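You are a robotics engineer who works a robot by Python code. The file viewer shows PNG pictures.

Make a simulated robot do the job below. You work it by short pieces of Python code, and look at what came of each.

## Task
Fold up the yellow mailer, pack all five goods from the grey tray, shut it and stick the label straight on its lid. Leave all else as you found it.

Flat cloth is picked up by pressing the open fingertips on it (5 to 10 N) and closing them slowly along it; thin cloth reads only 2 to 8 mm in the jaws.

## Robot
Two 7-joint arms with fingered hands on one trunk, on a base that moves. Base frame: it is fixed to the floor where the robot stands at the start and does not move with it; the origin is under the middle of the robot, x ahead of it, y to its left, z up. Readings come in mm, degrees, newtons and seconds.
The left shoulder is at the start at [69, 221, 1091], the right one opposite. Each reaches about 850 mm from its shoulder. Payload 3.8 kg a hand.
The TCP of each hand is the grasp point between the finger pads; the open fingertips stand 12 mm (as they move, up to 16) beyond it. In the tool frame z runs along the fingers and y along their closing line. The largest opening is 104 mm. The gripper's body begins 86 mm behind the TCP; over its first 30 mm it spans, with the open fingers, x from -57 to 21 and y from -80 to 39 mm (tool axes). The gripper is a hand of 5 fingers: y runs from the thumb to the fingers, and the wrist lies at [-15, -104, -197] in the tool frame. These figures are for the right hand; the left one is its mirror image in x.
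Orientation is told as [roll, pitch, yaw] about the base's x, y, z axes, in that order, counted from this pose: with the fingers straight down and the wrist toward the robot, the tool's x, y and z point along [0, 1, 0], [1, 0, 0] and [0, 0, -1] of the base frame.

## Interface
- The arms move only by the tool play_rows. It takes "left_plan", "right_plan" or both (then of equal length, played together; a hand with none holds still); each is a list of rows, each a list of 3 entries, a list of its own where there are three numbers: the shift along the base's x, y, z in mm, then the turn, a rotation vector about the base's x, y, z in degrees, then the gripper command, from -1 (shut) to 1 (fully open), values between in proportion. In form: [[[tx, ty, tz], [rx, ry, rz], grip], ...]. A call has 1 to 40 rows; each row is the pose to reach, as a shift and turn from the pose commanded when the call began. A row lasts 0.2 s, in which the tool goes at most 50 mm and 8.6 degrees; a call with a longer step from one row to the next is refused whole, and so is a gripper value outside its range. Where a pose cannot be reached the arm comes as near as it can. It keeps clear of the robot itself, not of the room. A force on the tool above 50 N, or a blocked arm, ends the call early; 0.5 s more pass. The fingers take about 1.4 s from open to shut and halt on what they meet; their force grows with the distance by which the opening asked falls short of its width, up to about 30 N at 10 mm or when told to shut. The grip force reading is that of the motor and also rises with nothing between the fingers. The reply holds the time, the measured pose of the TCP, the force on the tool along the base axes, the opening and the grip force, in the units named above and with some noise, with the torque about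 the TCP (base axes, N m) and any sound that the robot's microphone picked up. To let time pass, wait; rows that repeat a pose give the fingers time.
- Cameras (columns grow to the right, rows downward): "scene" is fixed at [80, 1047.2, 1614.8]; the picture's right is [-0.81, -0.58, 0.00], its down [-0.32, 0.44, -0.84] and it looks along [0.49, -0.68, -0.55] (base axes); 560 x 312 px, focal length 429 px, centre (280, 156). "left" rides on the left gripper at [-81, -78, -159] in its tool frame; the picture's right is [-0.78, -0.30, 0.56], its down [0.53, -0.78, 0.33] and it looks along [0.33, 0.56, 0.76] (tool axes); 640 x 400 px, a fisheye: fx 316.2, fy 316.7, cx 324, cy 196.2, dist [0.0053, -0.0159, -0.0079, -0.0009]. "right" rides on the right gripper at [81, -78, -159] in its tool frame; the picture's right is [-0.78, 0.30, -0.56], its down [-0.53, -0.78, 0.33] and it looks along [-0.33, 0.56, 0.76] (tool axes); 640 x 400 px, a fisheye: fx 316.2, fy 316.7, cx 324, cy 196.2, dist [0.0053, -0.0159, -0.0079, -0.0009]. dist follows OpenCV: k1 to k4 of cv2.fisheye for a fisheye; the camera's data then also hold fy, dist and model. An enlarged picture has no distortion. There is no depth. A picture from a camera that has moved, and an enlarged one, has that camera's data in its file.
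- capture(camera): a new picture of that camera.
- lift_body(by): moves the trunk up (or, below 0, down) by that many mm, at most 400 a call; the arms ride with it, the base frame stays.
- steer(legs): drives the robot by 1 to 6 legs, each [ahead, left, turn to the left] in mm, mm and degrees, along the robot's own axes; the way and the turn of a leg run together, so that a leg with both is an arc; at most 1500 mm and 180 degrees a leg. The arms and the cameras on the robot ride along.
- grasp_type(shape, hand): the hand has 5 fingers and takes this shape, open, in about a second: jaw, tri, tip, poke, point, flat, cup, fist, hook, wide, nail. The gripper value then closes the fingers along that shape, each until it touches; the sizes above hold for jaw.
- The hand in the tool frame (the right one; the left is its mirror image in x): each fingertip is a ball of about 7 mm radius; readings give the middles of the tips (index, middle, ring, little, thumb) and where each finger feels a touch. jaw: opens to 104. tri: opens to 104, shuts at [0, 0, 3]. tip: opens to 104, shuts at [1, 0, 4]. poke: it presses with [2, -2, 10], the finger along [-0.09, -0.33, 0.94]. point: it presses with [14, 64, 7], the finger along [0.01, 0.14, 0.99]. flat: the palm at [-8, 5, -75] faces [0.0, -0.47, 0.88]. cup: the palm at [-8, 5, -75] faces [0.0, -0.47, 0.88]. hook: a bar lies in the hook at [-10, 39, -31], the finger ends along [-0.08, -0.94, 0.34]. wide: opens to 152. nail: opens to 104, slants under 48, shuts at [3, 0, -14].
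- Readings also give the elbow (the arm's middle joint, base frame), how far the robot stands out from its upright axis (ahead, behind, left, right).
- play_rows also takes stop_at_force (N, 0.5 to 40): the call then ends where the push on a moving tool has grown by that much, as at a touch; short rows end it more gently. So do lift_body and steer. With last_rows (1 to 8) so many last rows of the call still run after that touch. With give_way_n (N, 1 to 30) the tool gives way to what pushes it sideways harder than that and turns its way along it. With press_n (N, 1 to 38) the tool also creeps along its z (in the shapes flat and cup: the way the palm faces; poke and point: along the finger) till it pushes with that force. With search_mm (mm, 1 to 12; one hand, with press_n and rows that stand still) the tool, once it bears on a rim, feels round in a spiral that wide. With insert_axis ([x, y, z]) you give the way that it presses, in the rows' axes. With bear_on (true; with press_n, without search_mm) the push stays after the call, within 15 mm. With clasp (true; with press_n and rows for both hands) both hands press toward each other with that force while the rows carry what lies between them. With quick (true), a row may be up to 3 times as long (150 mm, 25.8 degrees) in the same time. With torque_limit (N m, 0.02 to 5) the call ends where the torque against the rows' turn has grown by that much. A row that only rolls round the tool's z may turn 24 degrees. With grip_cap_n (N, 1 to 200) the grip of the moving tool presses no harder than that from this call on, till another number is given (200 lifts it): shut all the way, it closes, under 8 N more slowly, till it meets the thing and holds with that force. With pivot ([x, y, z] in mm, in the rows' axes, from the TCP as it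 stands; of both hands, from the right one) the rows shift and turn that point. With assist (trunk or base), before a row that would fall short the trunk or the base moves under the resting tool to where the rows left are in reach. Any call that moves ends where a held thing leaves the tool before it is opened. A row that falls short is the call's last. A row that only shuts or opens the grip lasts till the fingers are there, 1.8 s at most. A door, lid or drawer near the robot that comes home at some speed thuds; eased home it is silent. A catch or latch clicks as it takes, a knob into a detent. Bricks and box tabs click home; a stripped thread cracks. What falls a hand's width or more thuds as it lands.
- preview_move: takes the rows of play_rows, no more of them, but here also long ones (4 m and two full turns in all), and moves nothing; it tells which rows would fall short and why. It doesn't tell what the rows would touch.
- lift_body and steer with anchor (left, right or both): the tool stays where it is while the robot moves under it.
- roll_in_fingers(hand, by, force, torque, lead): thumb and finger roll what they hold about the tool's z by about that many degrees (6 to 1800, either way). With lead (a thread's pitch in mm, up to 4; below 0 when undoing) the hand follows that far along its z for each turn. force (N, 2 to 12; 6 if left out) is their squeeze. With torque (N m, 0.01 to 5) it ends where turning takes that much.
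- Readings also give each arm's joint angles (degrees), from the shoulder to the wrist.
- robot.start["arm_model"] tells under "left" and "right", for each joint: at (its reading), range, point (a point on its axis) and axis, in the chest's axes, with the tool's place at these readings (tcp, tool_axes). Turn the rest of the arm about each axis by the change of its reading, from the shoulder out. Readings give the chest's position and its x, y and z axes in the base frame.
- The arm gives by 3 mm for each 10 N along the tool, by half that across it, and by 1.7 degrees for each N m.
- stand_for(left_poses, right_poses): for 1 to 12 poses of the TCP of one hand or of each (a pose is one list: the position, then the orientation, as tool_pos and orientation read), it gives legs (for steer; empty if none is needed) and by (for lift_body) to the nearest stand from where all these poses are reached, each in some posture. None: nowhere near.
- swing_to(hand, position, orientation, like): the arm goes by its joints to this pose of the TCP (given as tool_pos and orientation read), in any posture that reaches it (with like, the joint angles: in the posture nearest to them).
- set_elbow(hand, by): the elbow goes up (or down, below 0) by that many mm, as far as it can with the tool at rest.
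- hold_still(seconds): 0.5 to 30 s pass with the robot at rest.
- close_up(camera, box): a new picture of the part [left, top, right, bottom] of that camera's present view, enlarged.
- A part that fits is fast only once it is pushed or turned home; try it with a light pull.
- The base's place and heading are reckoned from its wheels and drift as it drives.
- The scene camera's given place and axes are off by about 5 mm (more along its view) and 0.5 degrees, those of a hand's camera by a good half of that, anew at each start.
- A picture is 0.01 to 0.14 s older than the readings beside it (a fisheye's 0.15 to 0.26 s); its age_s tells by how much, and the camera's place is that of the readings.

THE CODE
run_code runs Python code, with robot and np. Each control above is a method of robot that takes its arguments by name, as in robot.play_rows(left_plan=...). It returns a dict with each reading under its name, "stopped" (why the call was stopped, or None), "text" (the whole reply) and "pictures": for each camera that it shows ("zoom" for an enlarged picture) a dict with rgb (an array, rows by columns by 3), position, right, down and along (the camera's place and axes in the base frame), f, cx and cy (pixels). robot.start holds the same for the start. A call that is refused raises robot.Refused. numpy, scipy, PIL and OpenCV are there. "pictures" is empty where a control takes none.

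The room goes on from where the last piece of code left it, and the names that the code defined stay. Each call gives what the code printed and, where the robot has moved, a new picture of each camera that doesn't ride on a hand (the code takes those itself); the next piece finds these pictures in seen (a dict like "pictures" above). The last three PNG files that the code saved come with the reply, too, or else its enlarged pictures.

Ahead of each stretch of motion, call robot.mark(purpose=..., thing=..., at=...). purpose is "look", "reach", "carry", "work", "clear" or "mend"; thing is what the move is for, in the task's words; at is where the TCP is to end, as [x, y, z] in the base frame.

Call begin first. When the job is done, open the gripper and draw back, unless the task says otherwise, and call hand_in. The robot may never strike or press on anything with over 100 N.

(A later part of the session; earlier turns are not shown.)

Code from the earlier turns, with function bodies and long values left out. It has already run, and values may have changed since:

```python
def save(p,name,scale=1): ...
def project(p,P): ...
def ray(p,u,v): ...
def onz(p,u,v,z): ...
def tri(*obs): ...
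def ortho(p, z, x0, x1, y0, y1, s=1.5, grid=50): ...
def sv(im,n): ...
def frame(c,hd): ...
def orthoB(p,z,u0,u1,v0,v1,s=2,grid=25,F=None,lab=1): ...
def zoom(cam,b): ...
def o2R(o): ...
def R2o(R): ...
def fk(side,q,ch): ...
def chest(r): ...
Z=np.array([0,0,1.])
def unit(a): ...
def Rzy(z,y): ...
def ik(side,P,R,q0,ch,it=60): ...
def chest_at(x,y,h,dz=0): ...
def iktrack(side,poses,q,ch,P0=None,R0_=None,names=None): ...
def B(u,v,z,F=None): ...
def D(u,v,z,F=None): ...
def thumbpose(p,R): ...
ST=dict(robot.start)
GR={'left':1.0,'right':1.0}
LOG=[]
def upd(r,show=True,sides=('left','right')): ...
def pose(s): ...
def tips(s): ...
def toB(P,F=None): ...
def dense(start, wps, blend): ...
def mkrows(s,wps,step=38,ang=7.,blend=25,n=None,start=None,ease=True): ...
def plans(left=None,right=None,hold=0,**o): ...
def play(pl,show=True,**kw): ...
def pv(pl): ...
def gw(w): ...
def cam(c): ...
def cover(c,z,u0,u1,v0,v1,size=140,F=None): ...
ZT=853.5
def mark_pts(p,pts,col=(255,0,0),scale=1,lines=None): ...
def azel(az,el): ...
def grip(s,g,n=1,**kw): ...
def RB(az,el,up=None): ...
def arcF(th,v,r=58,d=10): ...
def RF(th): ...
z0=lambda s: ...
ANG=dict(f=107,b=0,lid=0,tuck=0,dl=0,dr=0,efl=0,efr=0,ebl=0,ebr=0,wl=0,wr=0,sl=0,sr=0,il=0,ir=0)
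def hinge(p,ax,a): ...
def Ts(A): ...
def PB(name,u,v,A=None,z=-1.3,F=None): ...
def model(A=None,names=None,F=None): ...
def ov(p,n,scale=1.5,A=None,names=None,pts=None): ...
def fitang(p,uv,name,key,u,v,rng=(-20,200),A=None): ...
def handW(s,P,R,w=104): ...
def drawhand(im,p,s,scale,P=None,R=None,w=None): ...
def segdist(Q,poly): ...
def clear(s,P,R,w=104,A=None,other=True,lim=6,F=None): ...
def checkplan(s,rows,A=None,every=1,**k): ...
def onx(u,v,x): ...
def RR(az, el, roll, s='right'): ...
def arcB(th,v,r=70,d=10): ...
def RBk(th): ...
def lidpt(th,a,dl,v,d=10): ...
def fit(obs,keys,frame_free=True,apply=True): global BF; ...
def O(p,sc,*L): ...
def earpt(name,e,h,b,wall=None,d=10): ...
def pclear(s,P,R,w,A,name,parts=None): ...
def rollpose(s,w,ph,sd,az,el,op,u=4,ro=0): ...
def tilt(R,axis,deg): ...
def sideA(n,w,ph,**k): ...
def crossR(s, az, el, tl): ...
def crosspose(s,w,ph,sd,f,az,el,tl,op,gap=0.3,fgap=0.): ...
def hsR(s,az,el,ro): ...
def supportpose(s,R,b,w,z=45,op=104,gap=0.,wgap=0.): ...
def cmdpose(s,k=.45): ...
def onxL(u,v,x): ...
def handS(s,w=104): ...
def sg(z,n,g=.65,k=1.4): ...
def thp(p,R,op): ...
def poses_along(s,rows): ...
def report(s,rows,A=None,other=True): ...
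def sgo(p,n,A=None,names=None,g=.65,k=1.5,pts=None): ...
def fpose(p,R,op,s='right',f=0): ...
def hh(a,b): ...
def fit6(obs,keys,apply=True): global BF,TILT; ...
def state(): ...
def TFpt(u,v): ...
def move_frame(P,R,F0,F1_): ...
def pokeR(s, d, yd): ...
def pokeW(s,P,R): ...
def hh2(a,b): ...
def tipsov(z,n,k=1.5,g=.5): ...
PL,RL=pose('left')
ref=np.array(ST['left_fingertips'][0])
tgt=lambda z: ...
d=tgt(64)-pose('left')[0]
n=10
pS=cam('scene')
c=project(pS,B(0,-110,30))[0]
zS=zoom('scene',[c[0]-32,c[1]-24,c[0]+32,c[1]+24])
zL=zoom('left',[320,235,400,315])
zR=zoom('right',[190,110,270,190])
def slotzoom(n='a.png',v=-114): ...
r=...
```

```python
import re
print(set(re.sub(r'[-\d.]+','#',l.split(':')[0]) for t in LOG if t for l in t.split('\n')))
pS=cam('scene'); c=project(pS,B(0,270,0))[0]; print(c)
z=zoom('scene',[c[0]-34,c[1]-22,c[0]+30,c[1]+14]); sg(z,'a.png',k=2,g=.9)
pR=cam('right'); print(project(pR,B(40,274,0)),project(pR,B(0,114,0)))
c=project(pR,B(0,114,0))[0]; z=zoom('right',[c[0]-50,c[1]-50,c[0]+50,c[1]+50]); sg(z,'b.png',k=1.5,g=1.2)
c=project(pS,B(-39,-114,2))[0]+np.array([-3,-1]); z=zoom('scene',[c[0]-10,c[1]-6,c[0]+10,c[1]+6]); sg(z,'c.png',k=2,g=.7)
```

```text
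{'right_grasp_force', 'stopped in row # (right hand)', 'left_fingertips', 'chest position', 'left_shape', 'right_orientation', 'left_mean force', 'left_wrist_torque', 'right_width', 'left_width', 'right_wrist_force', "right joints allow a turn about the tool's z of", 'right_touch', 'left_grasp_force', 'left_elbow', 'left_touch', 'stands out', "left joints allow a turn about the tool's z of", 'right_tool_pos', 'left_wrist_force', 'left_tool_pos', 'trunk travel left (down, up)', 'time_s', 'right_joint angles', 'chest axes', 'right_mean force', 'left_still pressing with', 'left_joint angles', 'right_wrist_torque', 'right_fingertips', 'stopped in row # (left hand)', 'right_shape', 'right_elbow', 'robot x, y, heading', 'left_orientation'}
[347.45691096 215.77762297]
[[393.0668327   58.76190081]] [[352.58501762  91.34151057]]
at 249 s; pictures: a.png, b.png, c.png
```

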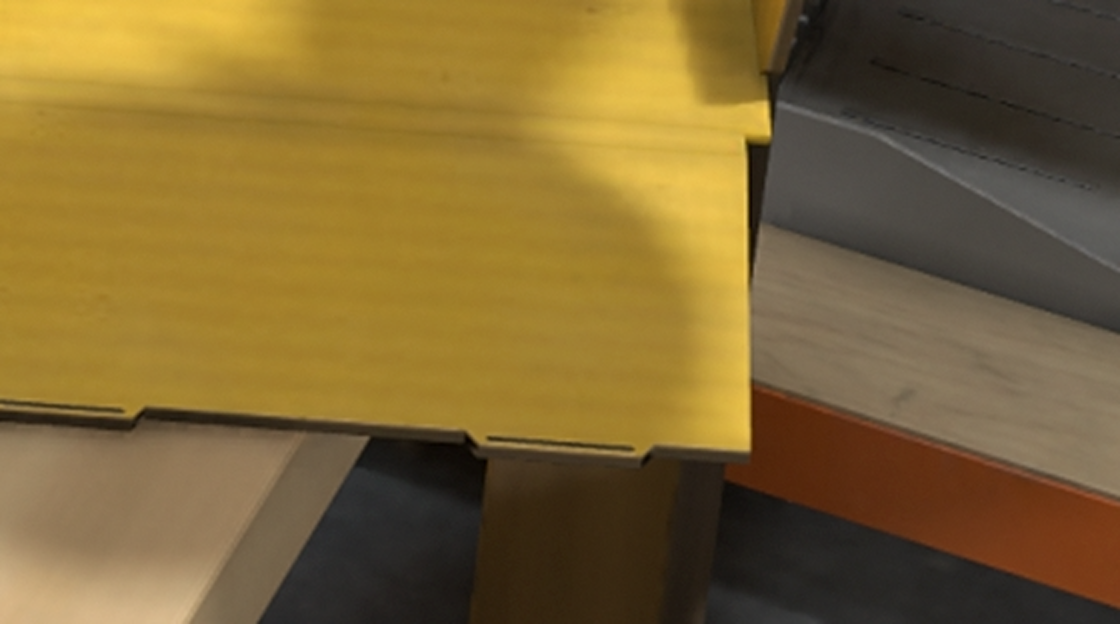

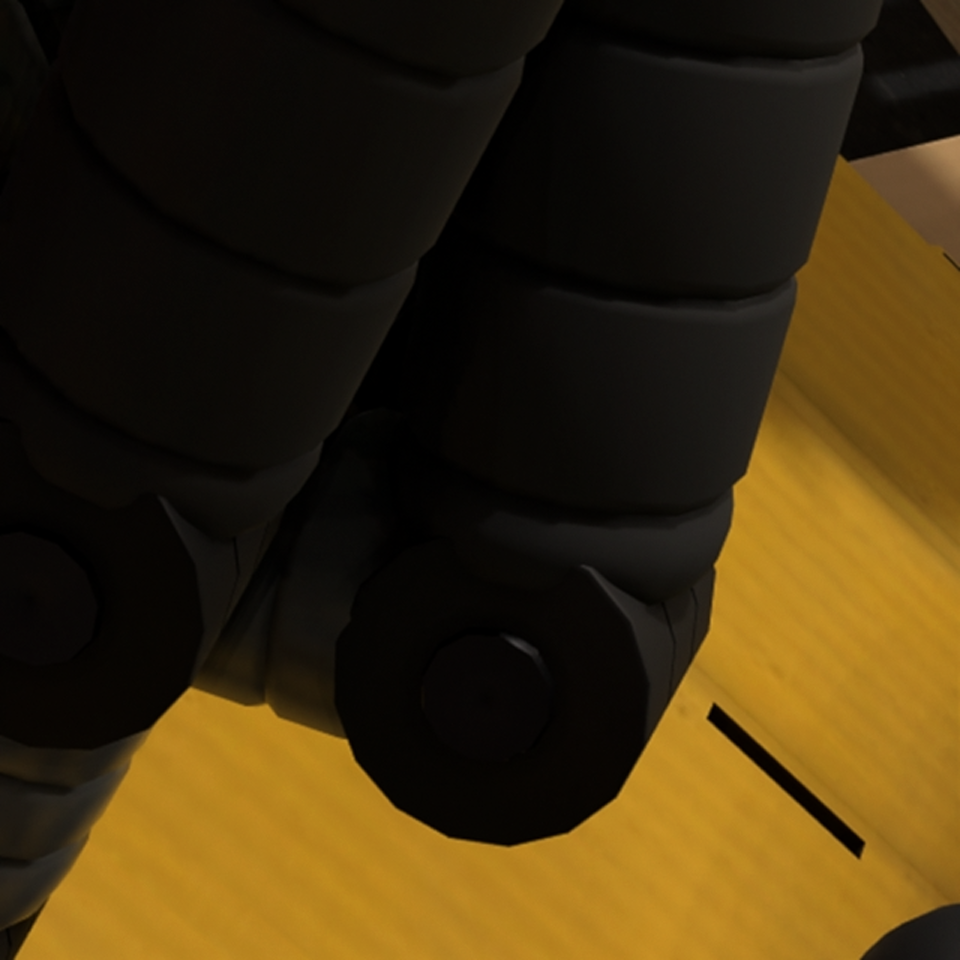

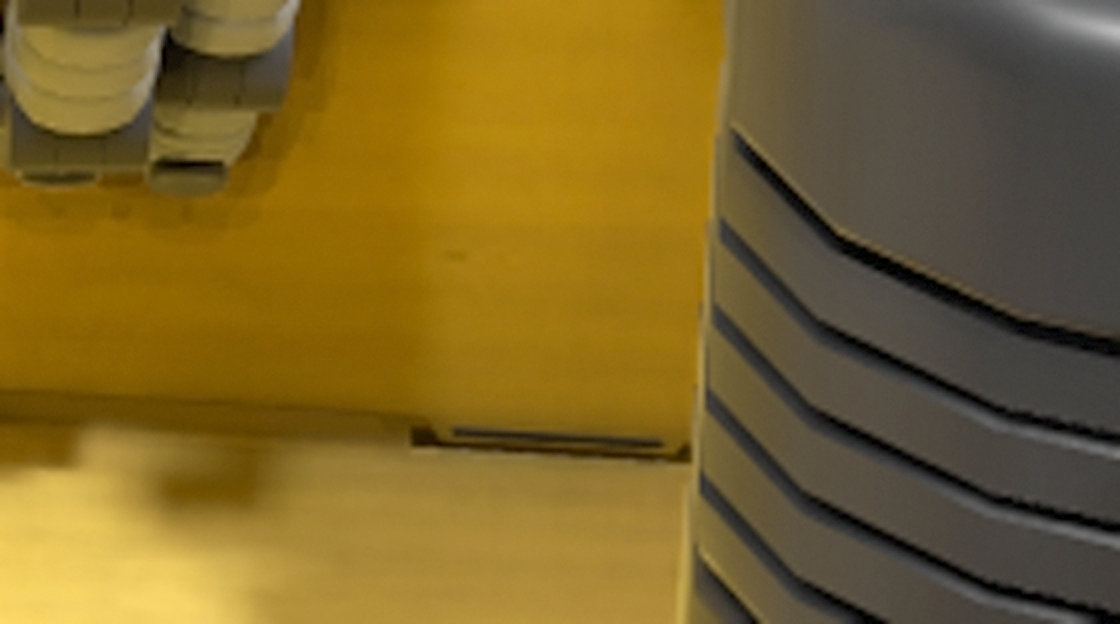

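```python
c=project(cam('right'),B(0,114,0))[0]; z=zoom('right',[c[0]+10,c[1]+10,c[0]+50,c[1]+50]); sg(z,'a.png',k=1.5,g=1)
zb=zoom('right',[c[0]-50,c[1]-50,c[0]+50,c[1]+50])
print([toB(onz(zb,u/1.5,v/1.5,ZT)).tolist() for u,v in ((712,703),(864,843),(860,858),(707,716))])
pR=cam('right'); pL=cam('left'); sg(pR,'b.png',k=1.5); sg(pL,'c.png',k=1.5)
```

```text
[[45.4, 119.6, 0.0], [76.7, 117.3, 0.0], [76.6, 113.6, 0.0], [45.2, 116.1, 0.0]]
at 249 s; pictures: a.png, b.png, c.png
```

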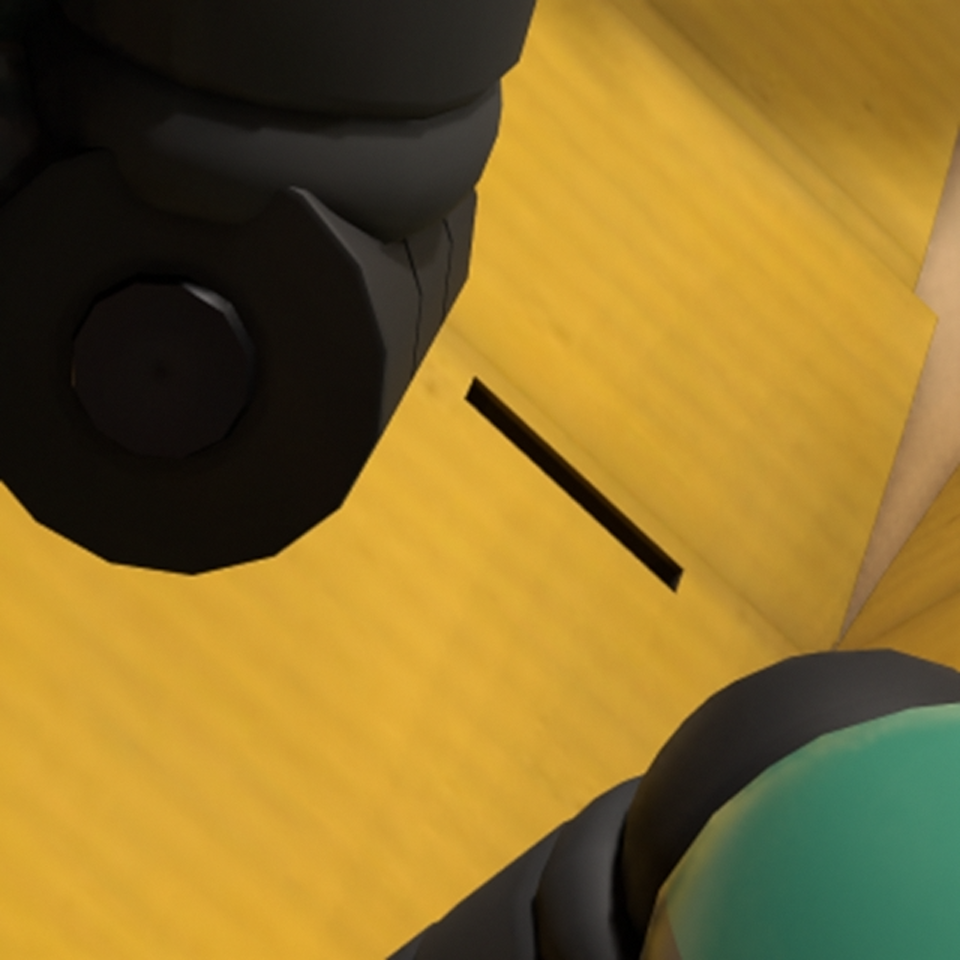

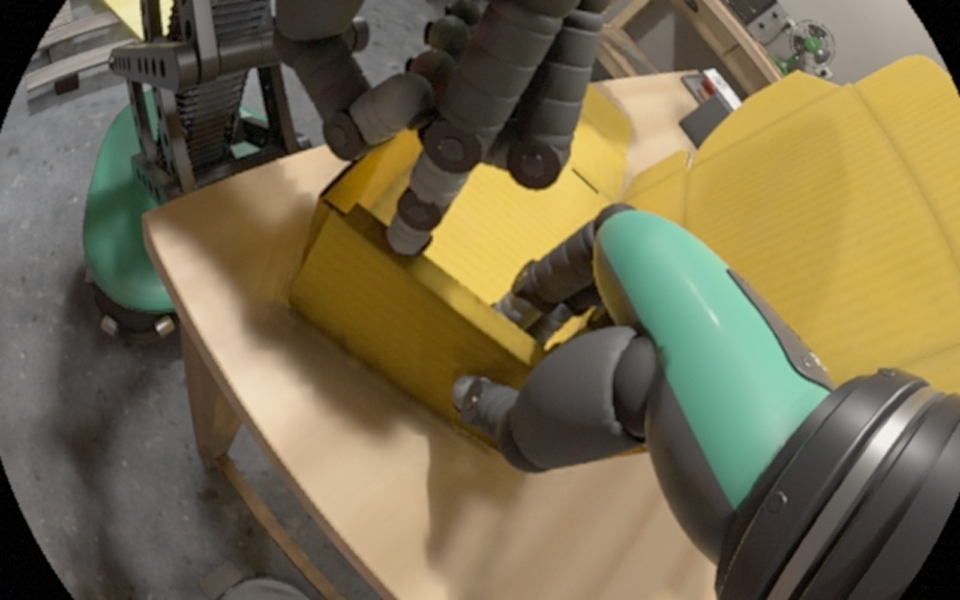

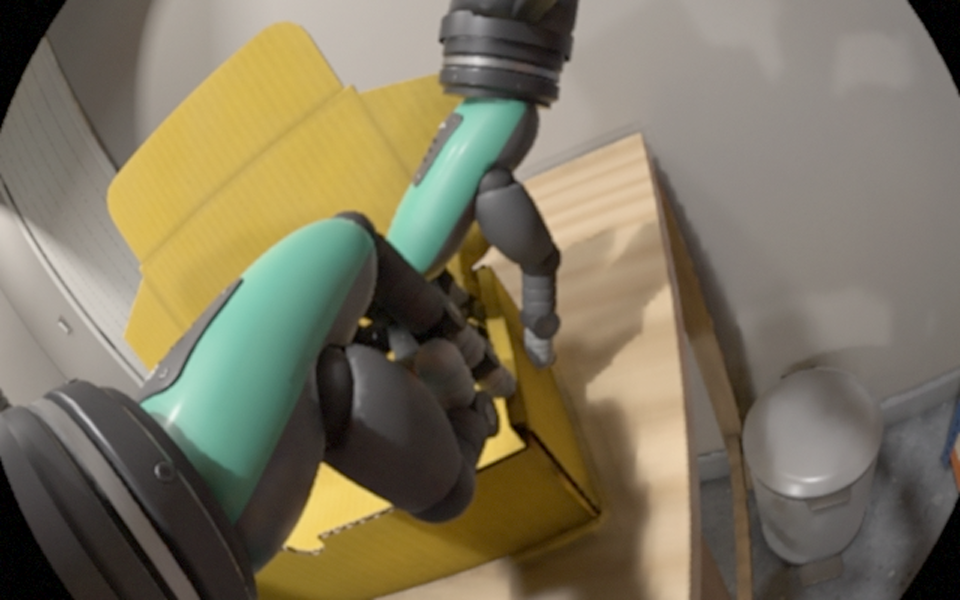

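```python
robot.mark(purpose='work',thing='tabs of the right inner wall',at=pose('right')[0].tolist())
r=play({'right_plan':[[[0,0,0],[0,0,0],-1]]*5},grip_cap_n=3); state()
slotzoom('a.png')
```

```text
t 250.4 stopped: None | right joints allow a turn about the tool's z of: [260.0, -80.0]
  L [614.6, -101.2, 937.5] [-9.4, -28.8, 27.1] F [2.6, 1.2, 13.4] w 0.0 g 0.1 elb [ 430.  183. 1071.] q [98, -13, -93, 91, 23, -111, 112]
     left_mean force [1.96, 0.82, 13.19]
     left_touch [[-2.3, -1.6, 7.3], None, None, None, None]
  R [670.5, -76.5, 895.8] [2.2, -3.2, 126.3] F [-1.3, 0.5, 5.2] w 8.0 g 3.3 elb [ 478. -322. 1056.] q [92, 38, -73, 67, 119, -97, -85]
     right_mean force [0.21, -0.14, 6.3]
     right_touch [[6.8, 6.4, 4.1], None, [-27.0, 1.7, -0.3], None, [0.2, -3.5, 3.0]]
left [[-52.2, -107.5, 82.5], [-73.0, -84.1, 121.6], [-78.0, -66.1, 123.9], [-77.3, -53.0, 128.2], [-74.5, -99.9, 118.8]]
  F(box axes) [ 2.8 -0.5 13.4]
  touch 0 [ -49.9 -107.7   77.2]
right [[2.9, -105.4, 39.7], [18.2, -104.2, 39.3], [35.2, -107.0, 41.0], [52.3, -105.5, 54.6], [7.7, -126.0, 39.2]]
  F(box axes) [-0.8  1.2  5.2]
  touch 0 [   1.6 -109.4   38.8]
  touch 2 [  35.6 -113.5   41.7]
  touch 4 [   8.5 -119.2   39.1]
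at 250 s; pictures: scene, a.png
```

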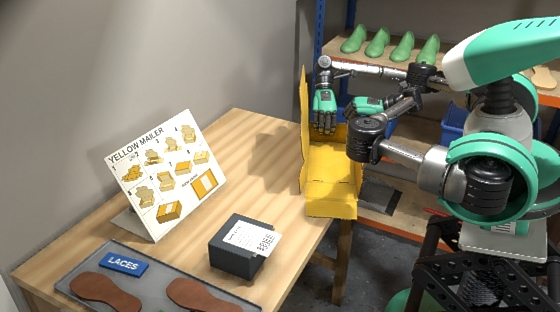

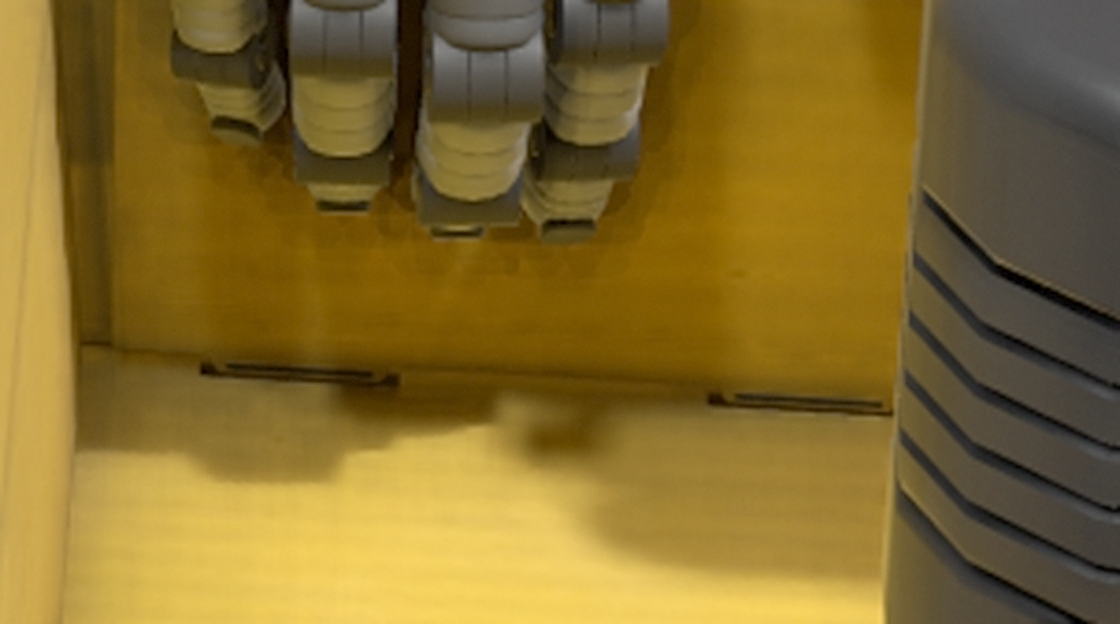

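```python
robot.mark(purpose='work',thing='top of the right inner wall',at=(pose('left')[0]-Z*3).tolist())
r=play({'left_plan':[[[0,0,-z],[0,0,0],GR['left']] for z in (3,6,9,12,14,15,15)]}); state()
slotzoom('a.png')
```

```text
t 252.3 stopped: None | left joints allow a turn about the tool's z of: [200.0, -30.0]
  L [612.4, -103.1, 935.5] [-10.4, -29.6, 27.5] F [-2.6, -1.2, 36.2] w 0.0 g 0.1 elb [ 432.  186. 1070.] q [98, -13, -94, 91, 22, -111, 112]
     left_touch [[-0.6, 3.5, 8.3], None, None, None, None]
  R [669.7, -76.4, 894.0] [2.1, -3.1, 126.3] F [2.4, 1.2, 1.7] w 8.8 g 2.7 elb [ 478. -322. 1056.] q [92, 38, -73, 67, 119, -97, -86]
     right_touch [[5.6, 5.8, 4.4], None, [-27.5, 1.8, -0.3], None, [-0.2, -4.7, 2.8]]
left [[-51.4, -107.5, 79.8], [-75.6, -83.6, 118.7], [-81.3, -65.6, 120.9], [-80.7, -52.5, 125.0], [-77.8, -99.6, 116.4]]
  F(box axes) [-2.8  0.5 36.2]
  touch 0 [ -47.5 -107.3   76.7]
right [[2.3, -104.8, 37.9], [19.0, -102.7, 37.6], [34.6, -106.5, 39.3], [51.6, -104.9, 52.8], [7.1, -126.2, 37.1]]
  F(box axes) [ 2.7 -0.4  1.7]
  touch 0 [   2.2 -109.5   36.6]
  touch 2 [  35.5 -112.9   39.9]
  touch 4 [   8.3 -119.9   37.4]
at 252 s; pictures: scene, a.png
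```

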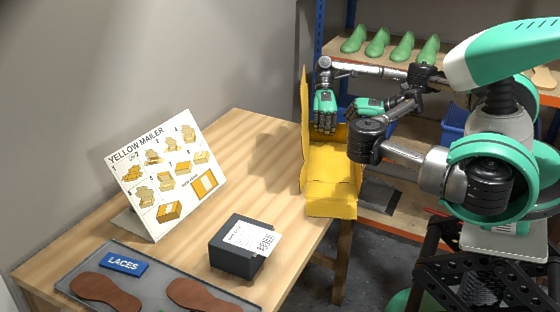

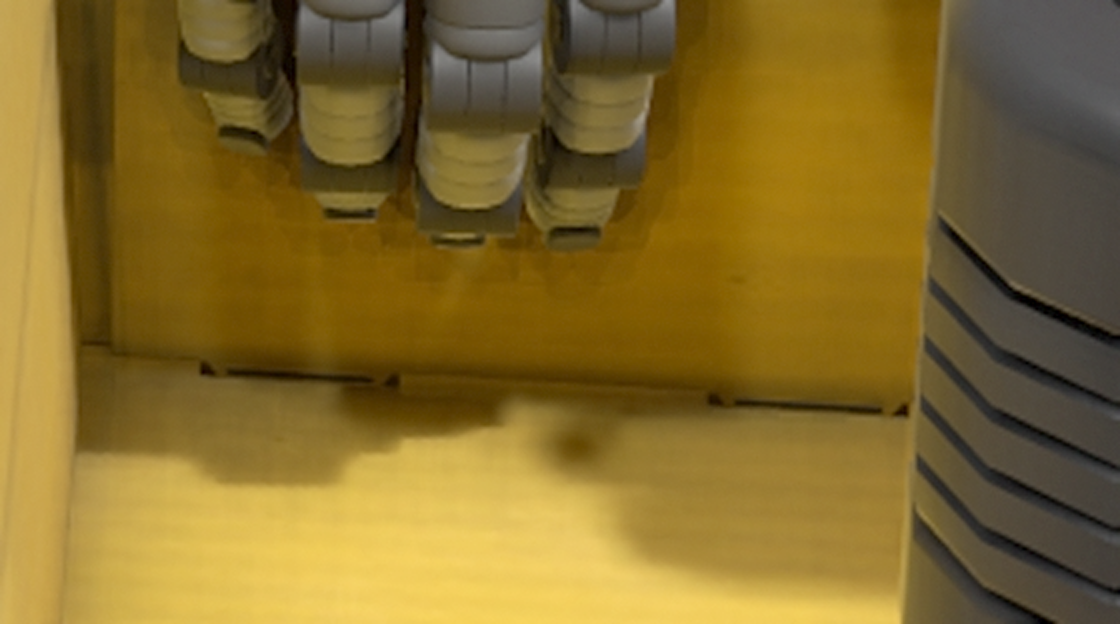

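```python
robot.mark(purpose='work',thing='right inner wall against the ears',at=pose('right')[0].tolist())
r=play({'right_plan':[[[0,0,-z],[0,0,0],-1] for z in (0,1,2,3,3)]},grip_cap_n=16); state()
slotzoom('a.png'); zL=zoom('left',[320,235,400,315]); sg(zL,'b.png',k=1.2,g=.45)
```

```text
t 253.6 stopped: None | right joints allow a turn about the tool's z of: [260.0, -80.0]
  L [610.8, -103.8, 935.5] [-10.3, -29.6, 27.3] F [-4.4, -1.9, 34.8] w 0.0 g 0.0 elb [ 430.  182. 1068.] q [98, -13, -94, 91, 22, -111, 112]
     left_touch [[-0.6, 4.6, 8.9], None, None, None, None]
  R [668.9, -76.3, 893.7] [1.9, -3.1, 126.5] F [4.2, 0.8, 5.1] w 7.0 g 16.0 elb [ 475. -322. 1055.] q [91, 38, -73, 66, 119, -97, -86]
     right_touch [[6.0, 5.9, 3.7], [-10.8, 4.7, 3.5], [-27.1, 2.1, 0.3], None, [0.3, -3.2, 1.7]]
left [[-52.0, -107.2, 79.8], [-77.2, -83.3, 118.7], [-82.9, -65.3, 121.0], [-82.2, -52.1, 125.1], [-78.2, -99.3, 116.5]]
  F(box axes) [-4.7  1.  34.8]
  touch 0 [ -48.  -107.3   76.8]
right [[1.7, -104.3, 37.6], [18.2, -103.0, 37.7], [35.6, -106.1, 40.3], [51.0, -104.2, 52.7], [6.5, -123.6, 37.8]]
  F(box axes) [ 3.9 -1.8  5.1]
  touch 0 [   1.2 -108.9   37. ]
  touch 1 [  18.  -109.6   36.6]
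  touch 2 [  34.5 -111.9   39.1]
  touch 4 [   7.2 -117.9   38.3]
at 254 s; pictures: scene, a.png, b.png
```

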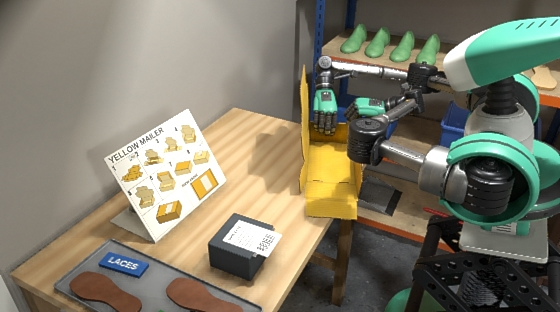

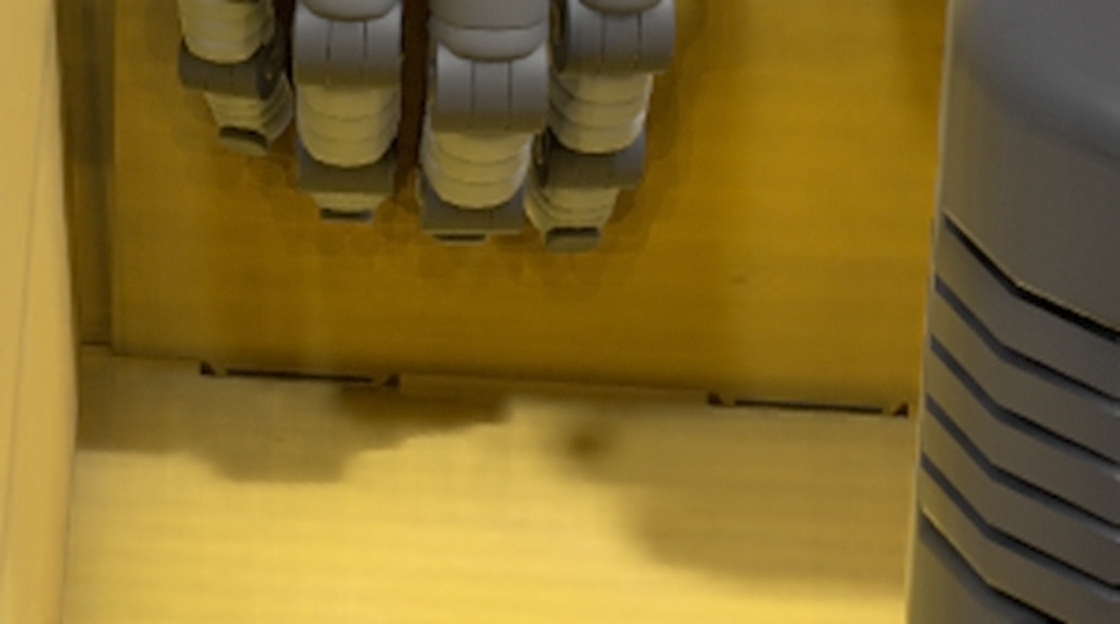

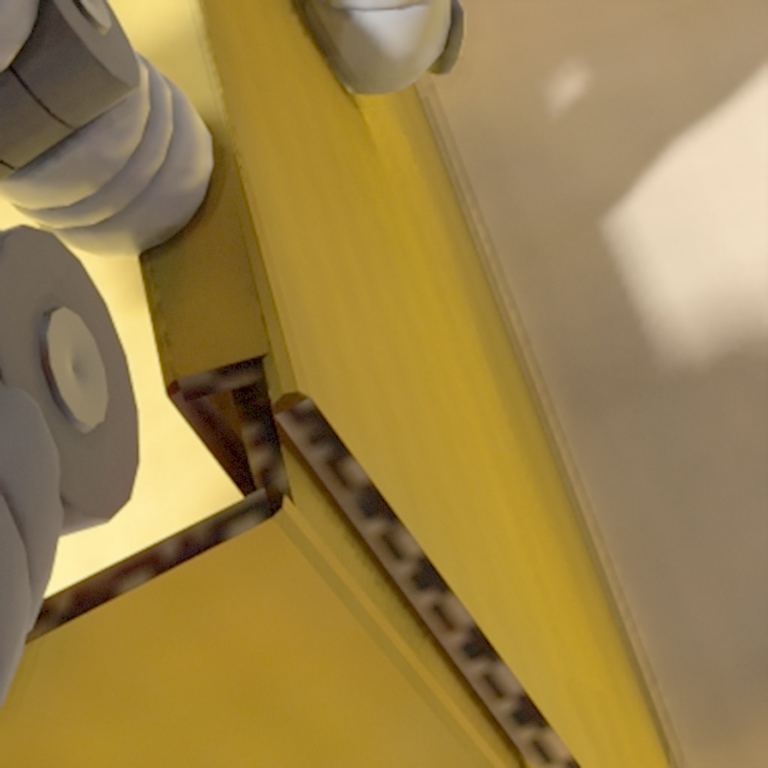

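```python
zR=zoom('right',[190,110,270,190]); sg(zR,'a.png',k=1.5,g=.45)
zb=zoom('left',[290,150,350,210]); sg(zb,'b.png',k=1.5,g=.5)
Fq=frame(B(6,7.8,0)[:2],31.2)
for sr in (60,70,80,90):
    A=dict(ANG,wr=90,sr=sr,ir=180-sr)
    a,b=project(zL,[PB('sr',-71,-196,A,z=-2.6,F=Fq),PB('sr',-71,-202,A,z=-2.6,F=Fq)])*1.2
    print(sr,a.round(),b.round(),round((a[1]-b[1])/(a[0]-b[0]),2))
```

```text
60 [238. 344.] [145. 352.] -0.08
70 [234. 345.] [143. 365.] -0.22
80 [231. 346.] [144. 378.] -0.37
90 [228. 347.] [147. 391.] -0.54
at 254 s; pictures: a.png, b.png
```

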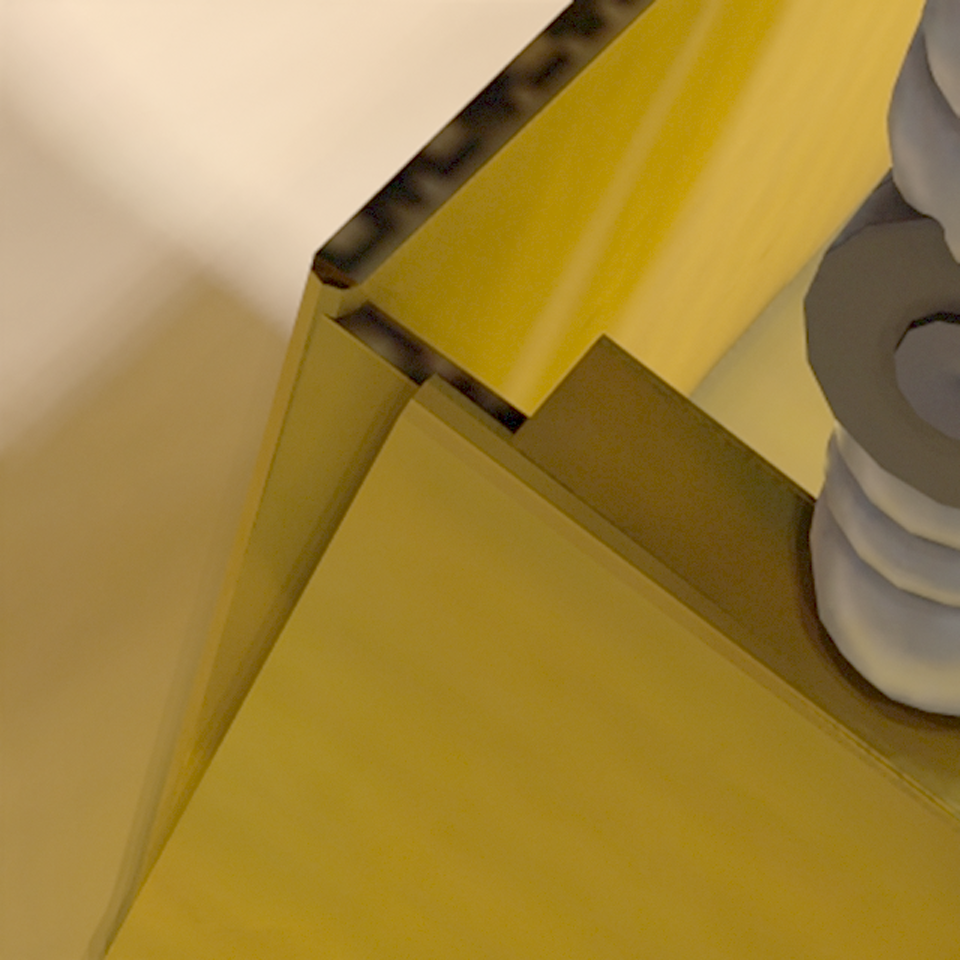

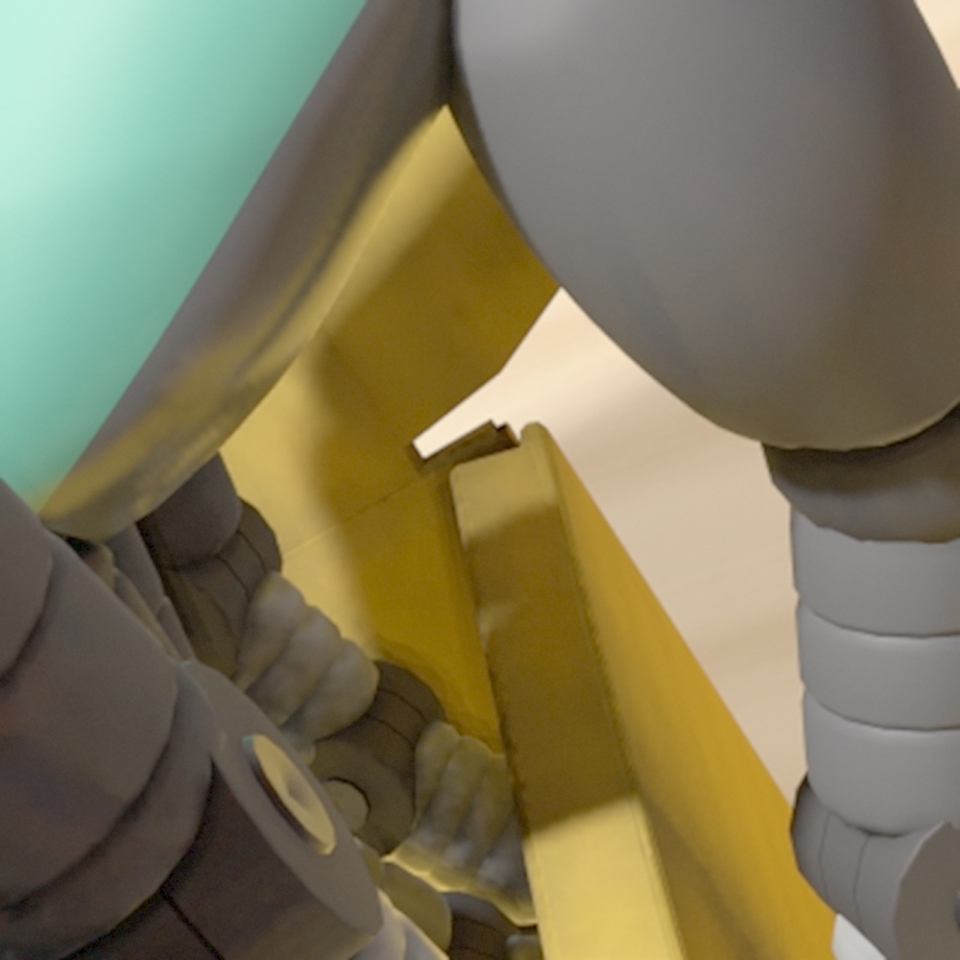

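```python
lid0=cam('right')
robot.mark(purpose='work',thing='top of the right inner wall',at=(pose('left')[0]+D(0,2.5,-1)).tolist())
r=play({'left_plan':[[D(u,v,z).tolist(),[0,0,0],GR['left']] for u,v,z in ((.5,1.5,3),(1,3,3),(1,3,0),(1,3,-3),(1,3,-4),(1,3,-4))],'right_plan':[[[0,0,0],[0,0,0],-1]]*6},grip_cap_n=5); state()
slotzoom('a.png'); zL=zoom('left',[320,235,400,315]); sg(zL,'b.png',k=1.2,g=.45)
```

```text
t 255.3 stopped: None | left joints allow a turn about the tool's z of: [200.0, -30.0] / right joints allow a turn about the tool's z of: [260.0, -80.0]
  L [610.0, -103.5, 934.5] [-10.7, -29.9, 27.2] F [-5.2, -5.5, 41.5] w 0.0 g 0.1 elb [ 429.  189. 1062.] q [96, -13, -93, 92, 19, -112, 111]
     left_touch [[-1.4, 5.2, 8.5], None, None, None, None]
  R [668.4, -76.3, 893.7] [2.0, -3.1, 126.3] F [3.6, 1.3, 4.3] w 7.1 g 5.0 elb [ 475. -322. 1055.] q [91, 38, -73, 67, 119, -97, -86]
     right_touch [[5.3, 6.5, 4.0], [-10.0, 5.6, 3.4], [-27.0, 3.2, -0.1], None, [0.5, -4.0, 3.2]]
left [[-50.3, -104.9, 80.1], [-77.8, -82.2, 117.5], [-83.4, -64.2, 119.6], [-82.6, -51.0, 123.6], [-78.9, -98.2, 115.4]]
  F(box axes) [-7.4 -1.5 41.5]
  touch 0 [ -48.3 -107.4   76.6]
right [[1.3, -104.0, 37.6], [17.3, -103.0, 36.9], [34.4, -105.4, 38.2], [50.6, -104.1, 52.6], [5.9, -124.3, 36.5]]
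  F(box axes) [ 3.7 -1.   4.3]
  touch 0 [   1.5 -108.    36.7]
  touch 1 [  16.8 -108.5   36.8]
  touch 2 [  34.  -110.7   39.5]
  touch 4 [   6.6 -118.4   36.8]
at 255 s; pictures: scene, a.png, b.png
```

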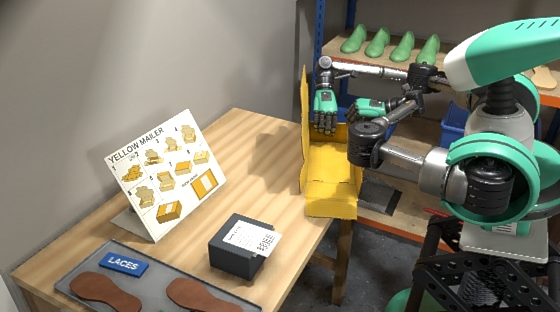

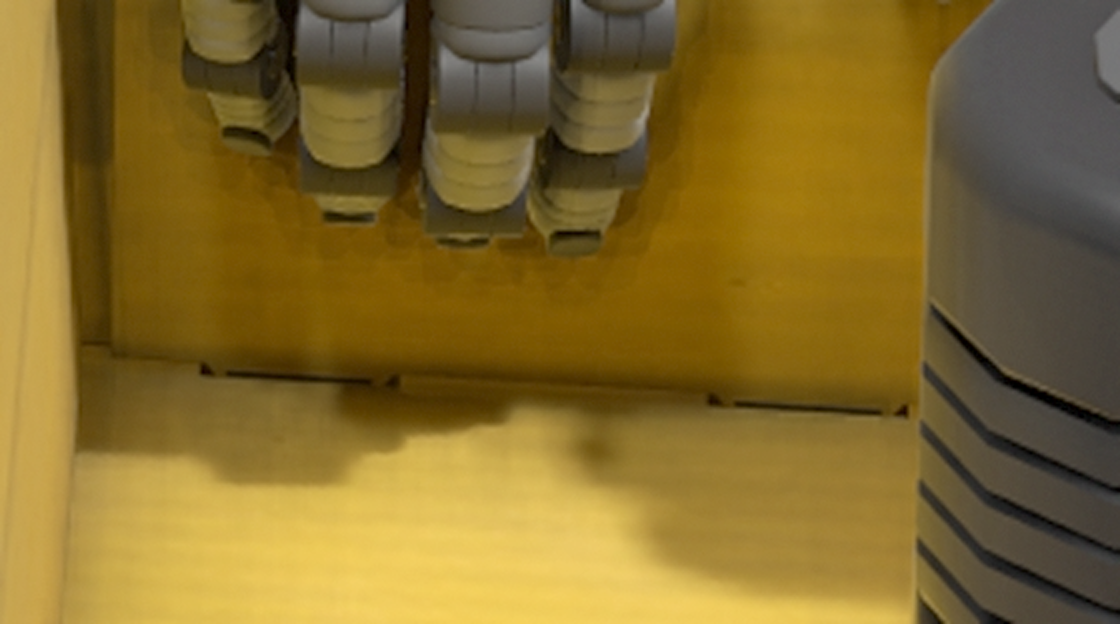

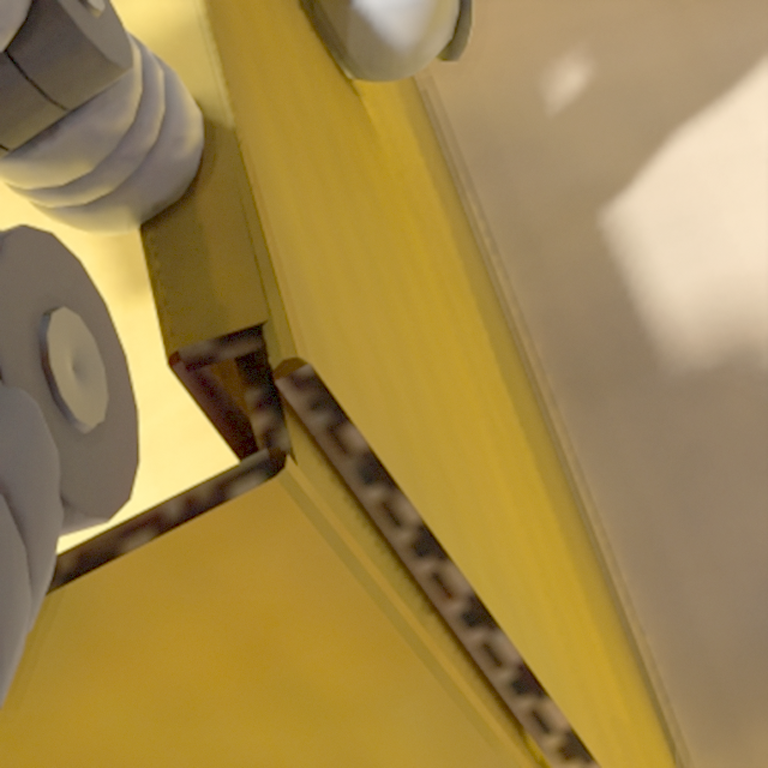

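```python
print([k for k in ST if 'sound' in k or 'hear' in k])
print('back wall top',toB(onz(zb,492/1.5,421/1.5,ZT+72.5)),'outer top back',toB(onz(zb,533/1.5,424/1.5,ZT+74.5)))
pR=cam('right'); pL=cam('left'); sg(pR,'a.png',k=1.5); sg(pL,'b.png',k=1.5)
zS=zoom('scene',[285,55,385,225]); sg(zS,'c.png',k=2,g=.8); print(zS['rgb'].shape)
```

```text
[]
back wall top [  82.4 -119.2   72.5] outer top back [  71.9 -122.5   74.5]
(312, 560, 3)
at 255 s; pictures: a.png, b.png, c.png
```

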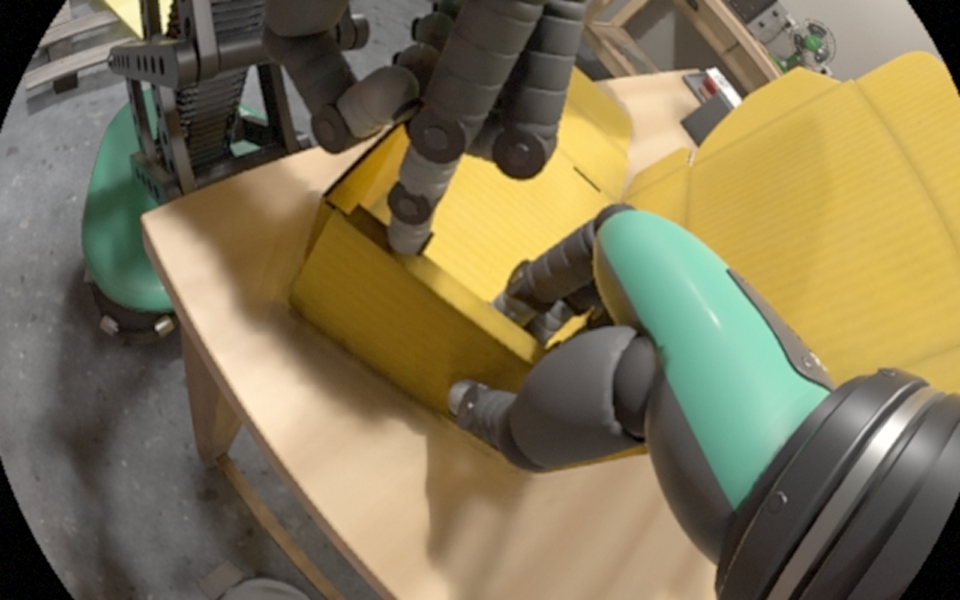

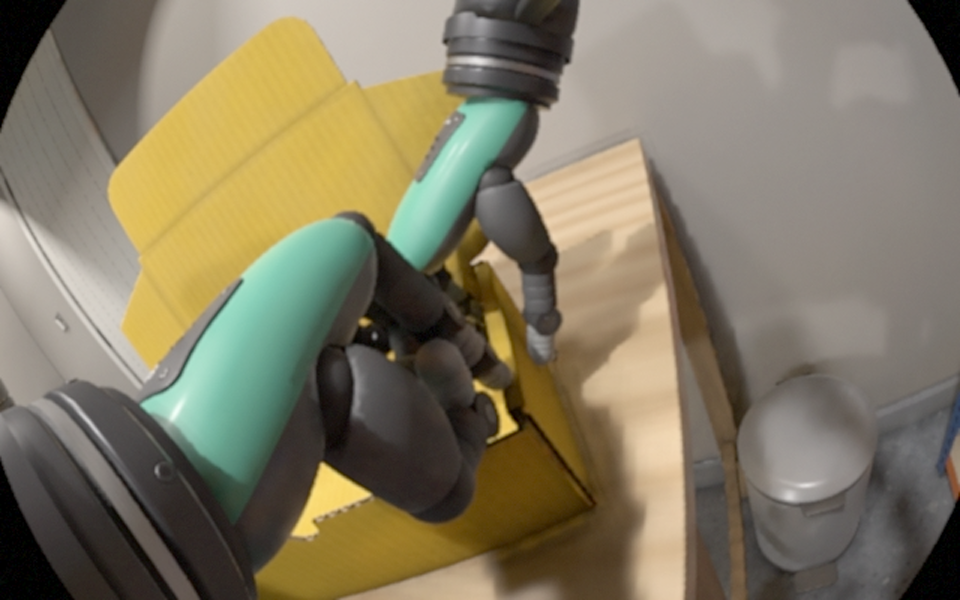

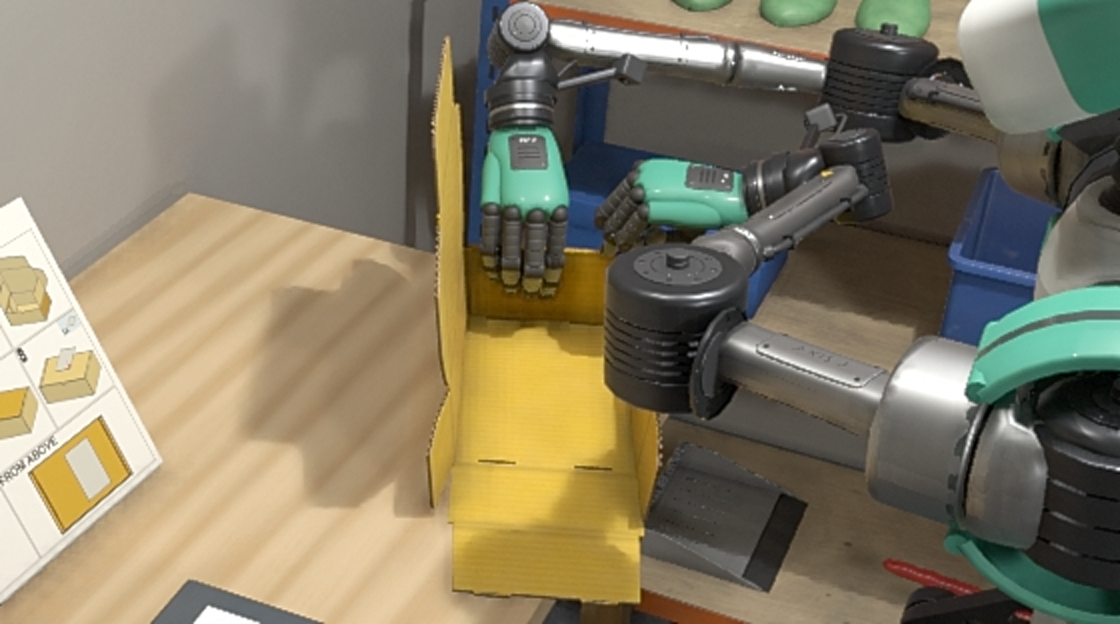

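```python
zR=zoom('right',[190,110,270,190])
obs=O(zL,1.2,('wr',-75.5,-196,294,364),('f',-149,-117,280,458))+O(pL,1.5,('wr',-75.5,-120,594,503),('wr',75.5,-196,487,263),('lid',294,-110,356,82),('lid',294,110,141,257))+O(pR,1.5,('wr',-75.5,-120,290,298,-2),('wr',-75.5,-196,333,212),('base',54.5,114.3,600,192,0),('base',23.5,114.3,573,168,0),('lid',294,110,856,80),('b',149.5,117,691,152),('wl',75.5,196,632,131,0))
BF=Fq; ANG.update(sr=78,ir=102,wr=90); fit(obs,['f','b','lid']); state()
sgo(pR,'a.png'); sgo(pL,'b.png')
Rs=hsR('right',100,-18,90)
sp=supportpose('right',Rs,90,90,z=48,op=76); print(toB(sp[0]),clear('right',sp[0],Rs,76,sp[3],other=False))
print(hh2(pokeW('left',*pose('left')),handW('right',sp[0],Rs,76)))
```

```text
frame [602.7  21.6  30.3] {'f': np.float64(83.8), 'b': np.float64(87.1), 'lid': np.float64(-4.6)} res mm [ 1.4  0.4  2.   1.5  0.5  3.9  2.2  2.2  2.   1.4  6.8 10.4 32.1]
left [[-50.7, -112.8, 80.1], [-79.9, -92.4, 117.5], [-87.0, -74.9, 119.6], [-87.3, -61.7, 123.6], [-79.7, -108.5, 115.4]]
  F(box axes) [-7.3 -2.1 41.5]
  touch 0 [ -48.5 -115.1   76.6]
right [[0.7, -107.7, 37.6], [16.5, -105.4, 36.9], [33.8, -106.4, 38.2], [49.8, -103.8, 52.6], [6.9, -127.5, 36.5]]
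  F(box axes) [ 3.8 -0.7  4.3]
  touch 0 [   1.2 -111.6   36.7]
  touch 1 [  16.5 -110.9   36.8]
  touch 2 [  33.8 -111.7   39.5]
  touch 4 [   7.1 -121.6   36.8]
[  39.9 -123.2   48.6] ['b:i0 -0', 'efr:th0 4', 'ebr:m0 1', 'wr:th0 -0', 'ir:i0 5']
(45.7, 'i', 'th1')
at 255 s; pictures: a.png, b.png
```

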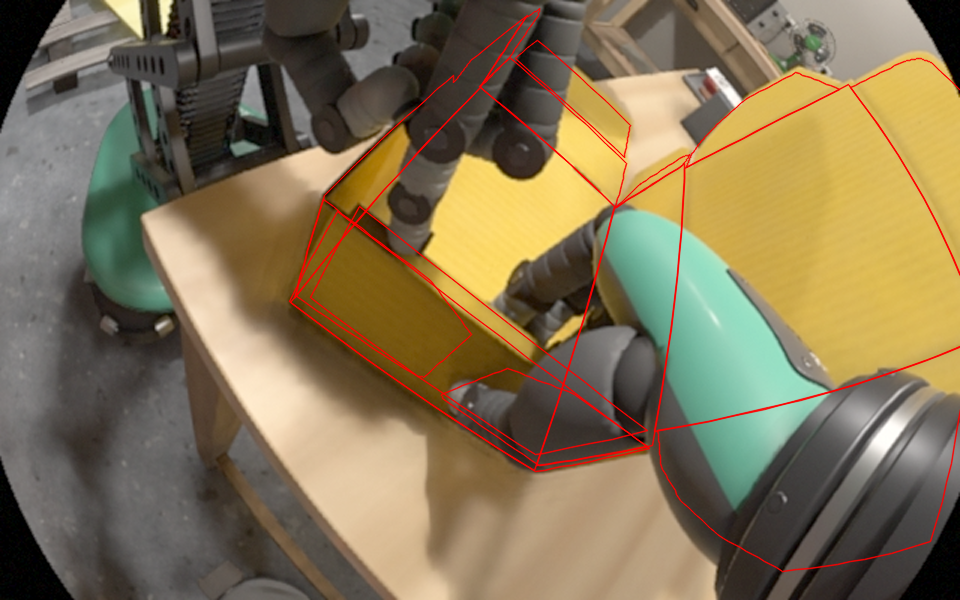

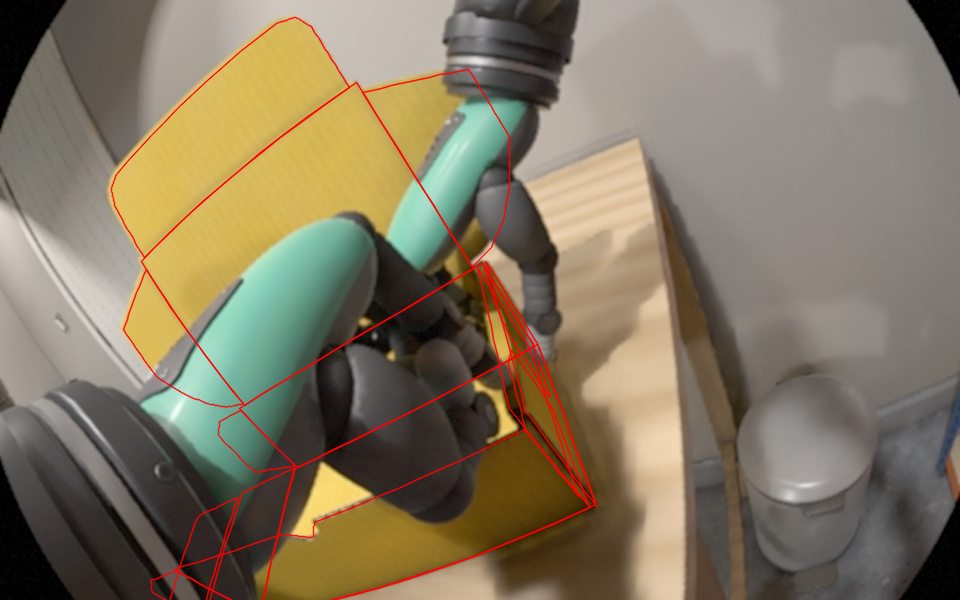

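```python
zb=zoom('left',[290,150,350,210]); sg(zb,'a.png',k=1.5,g=.5)
zc=zoom('right',[400,70,490,160]); sg(zc,'b.png',k=1.5,g=.9)
```

```text
at 255 s; pictures: a.png, b.png
```

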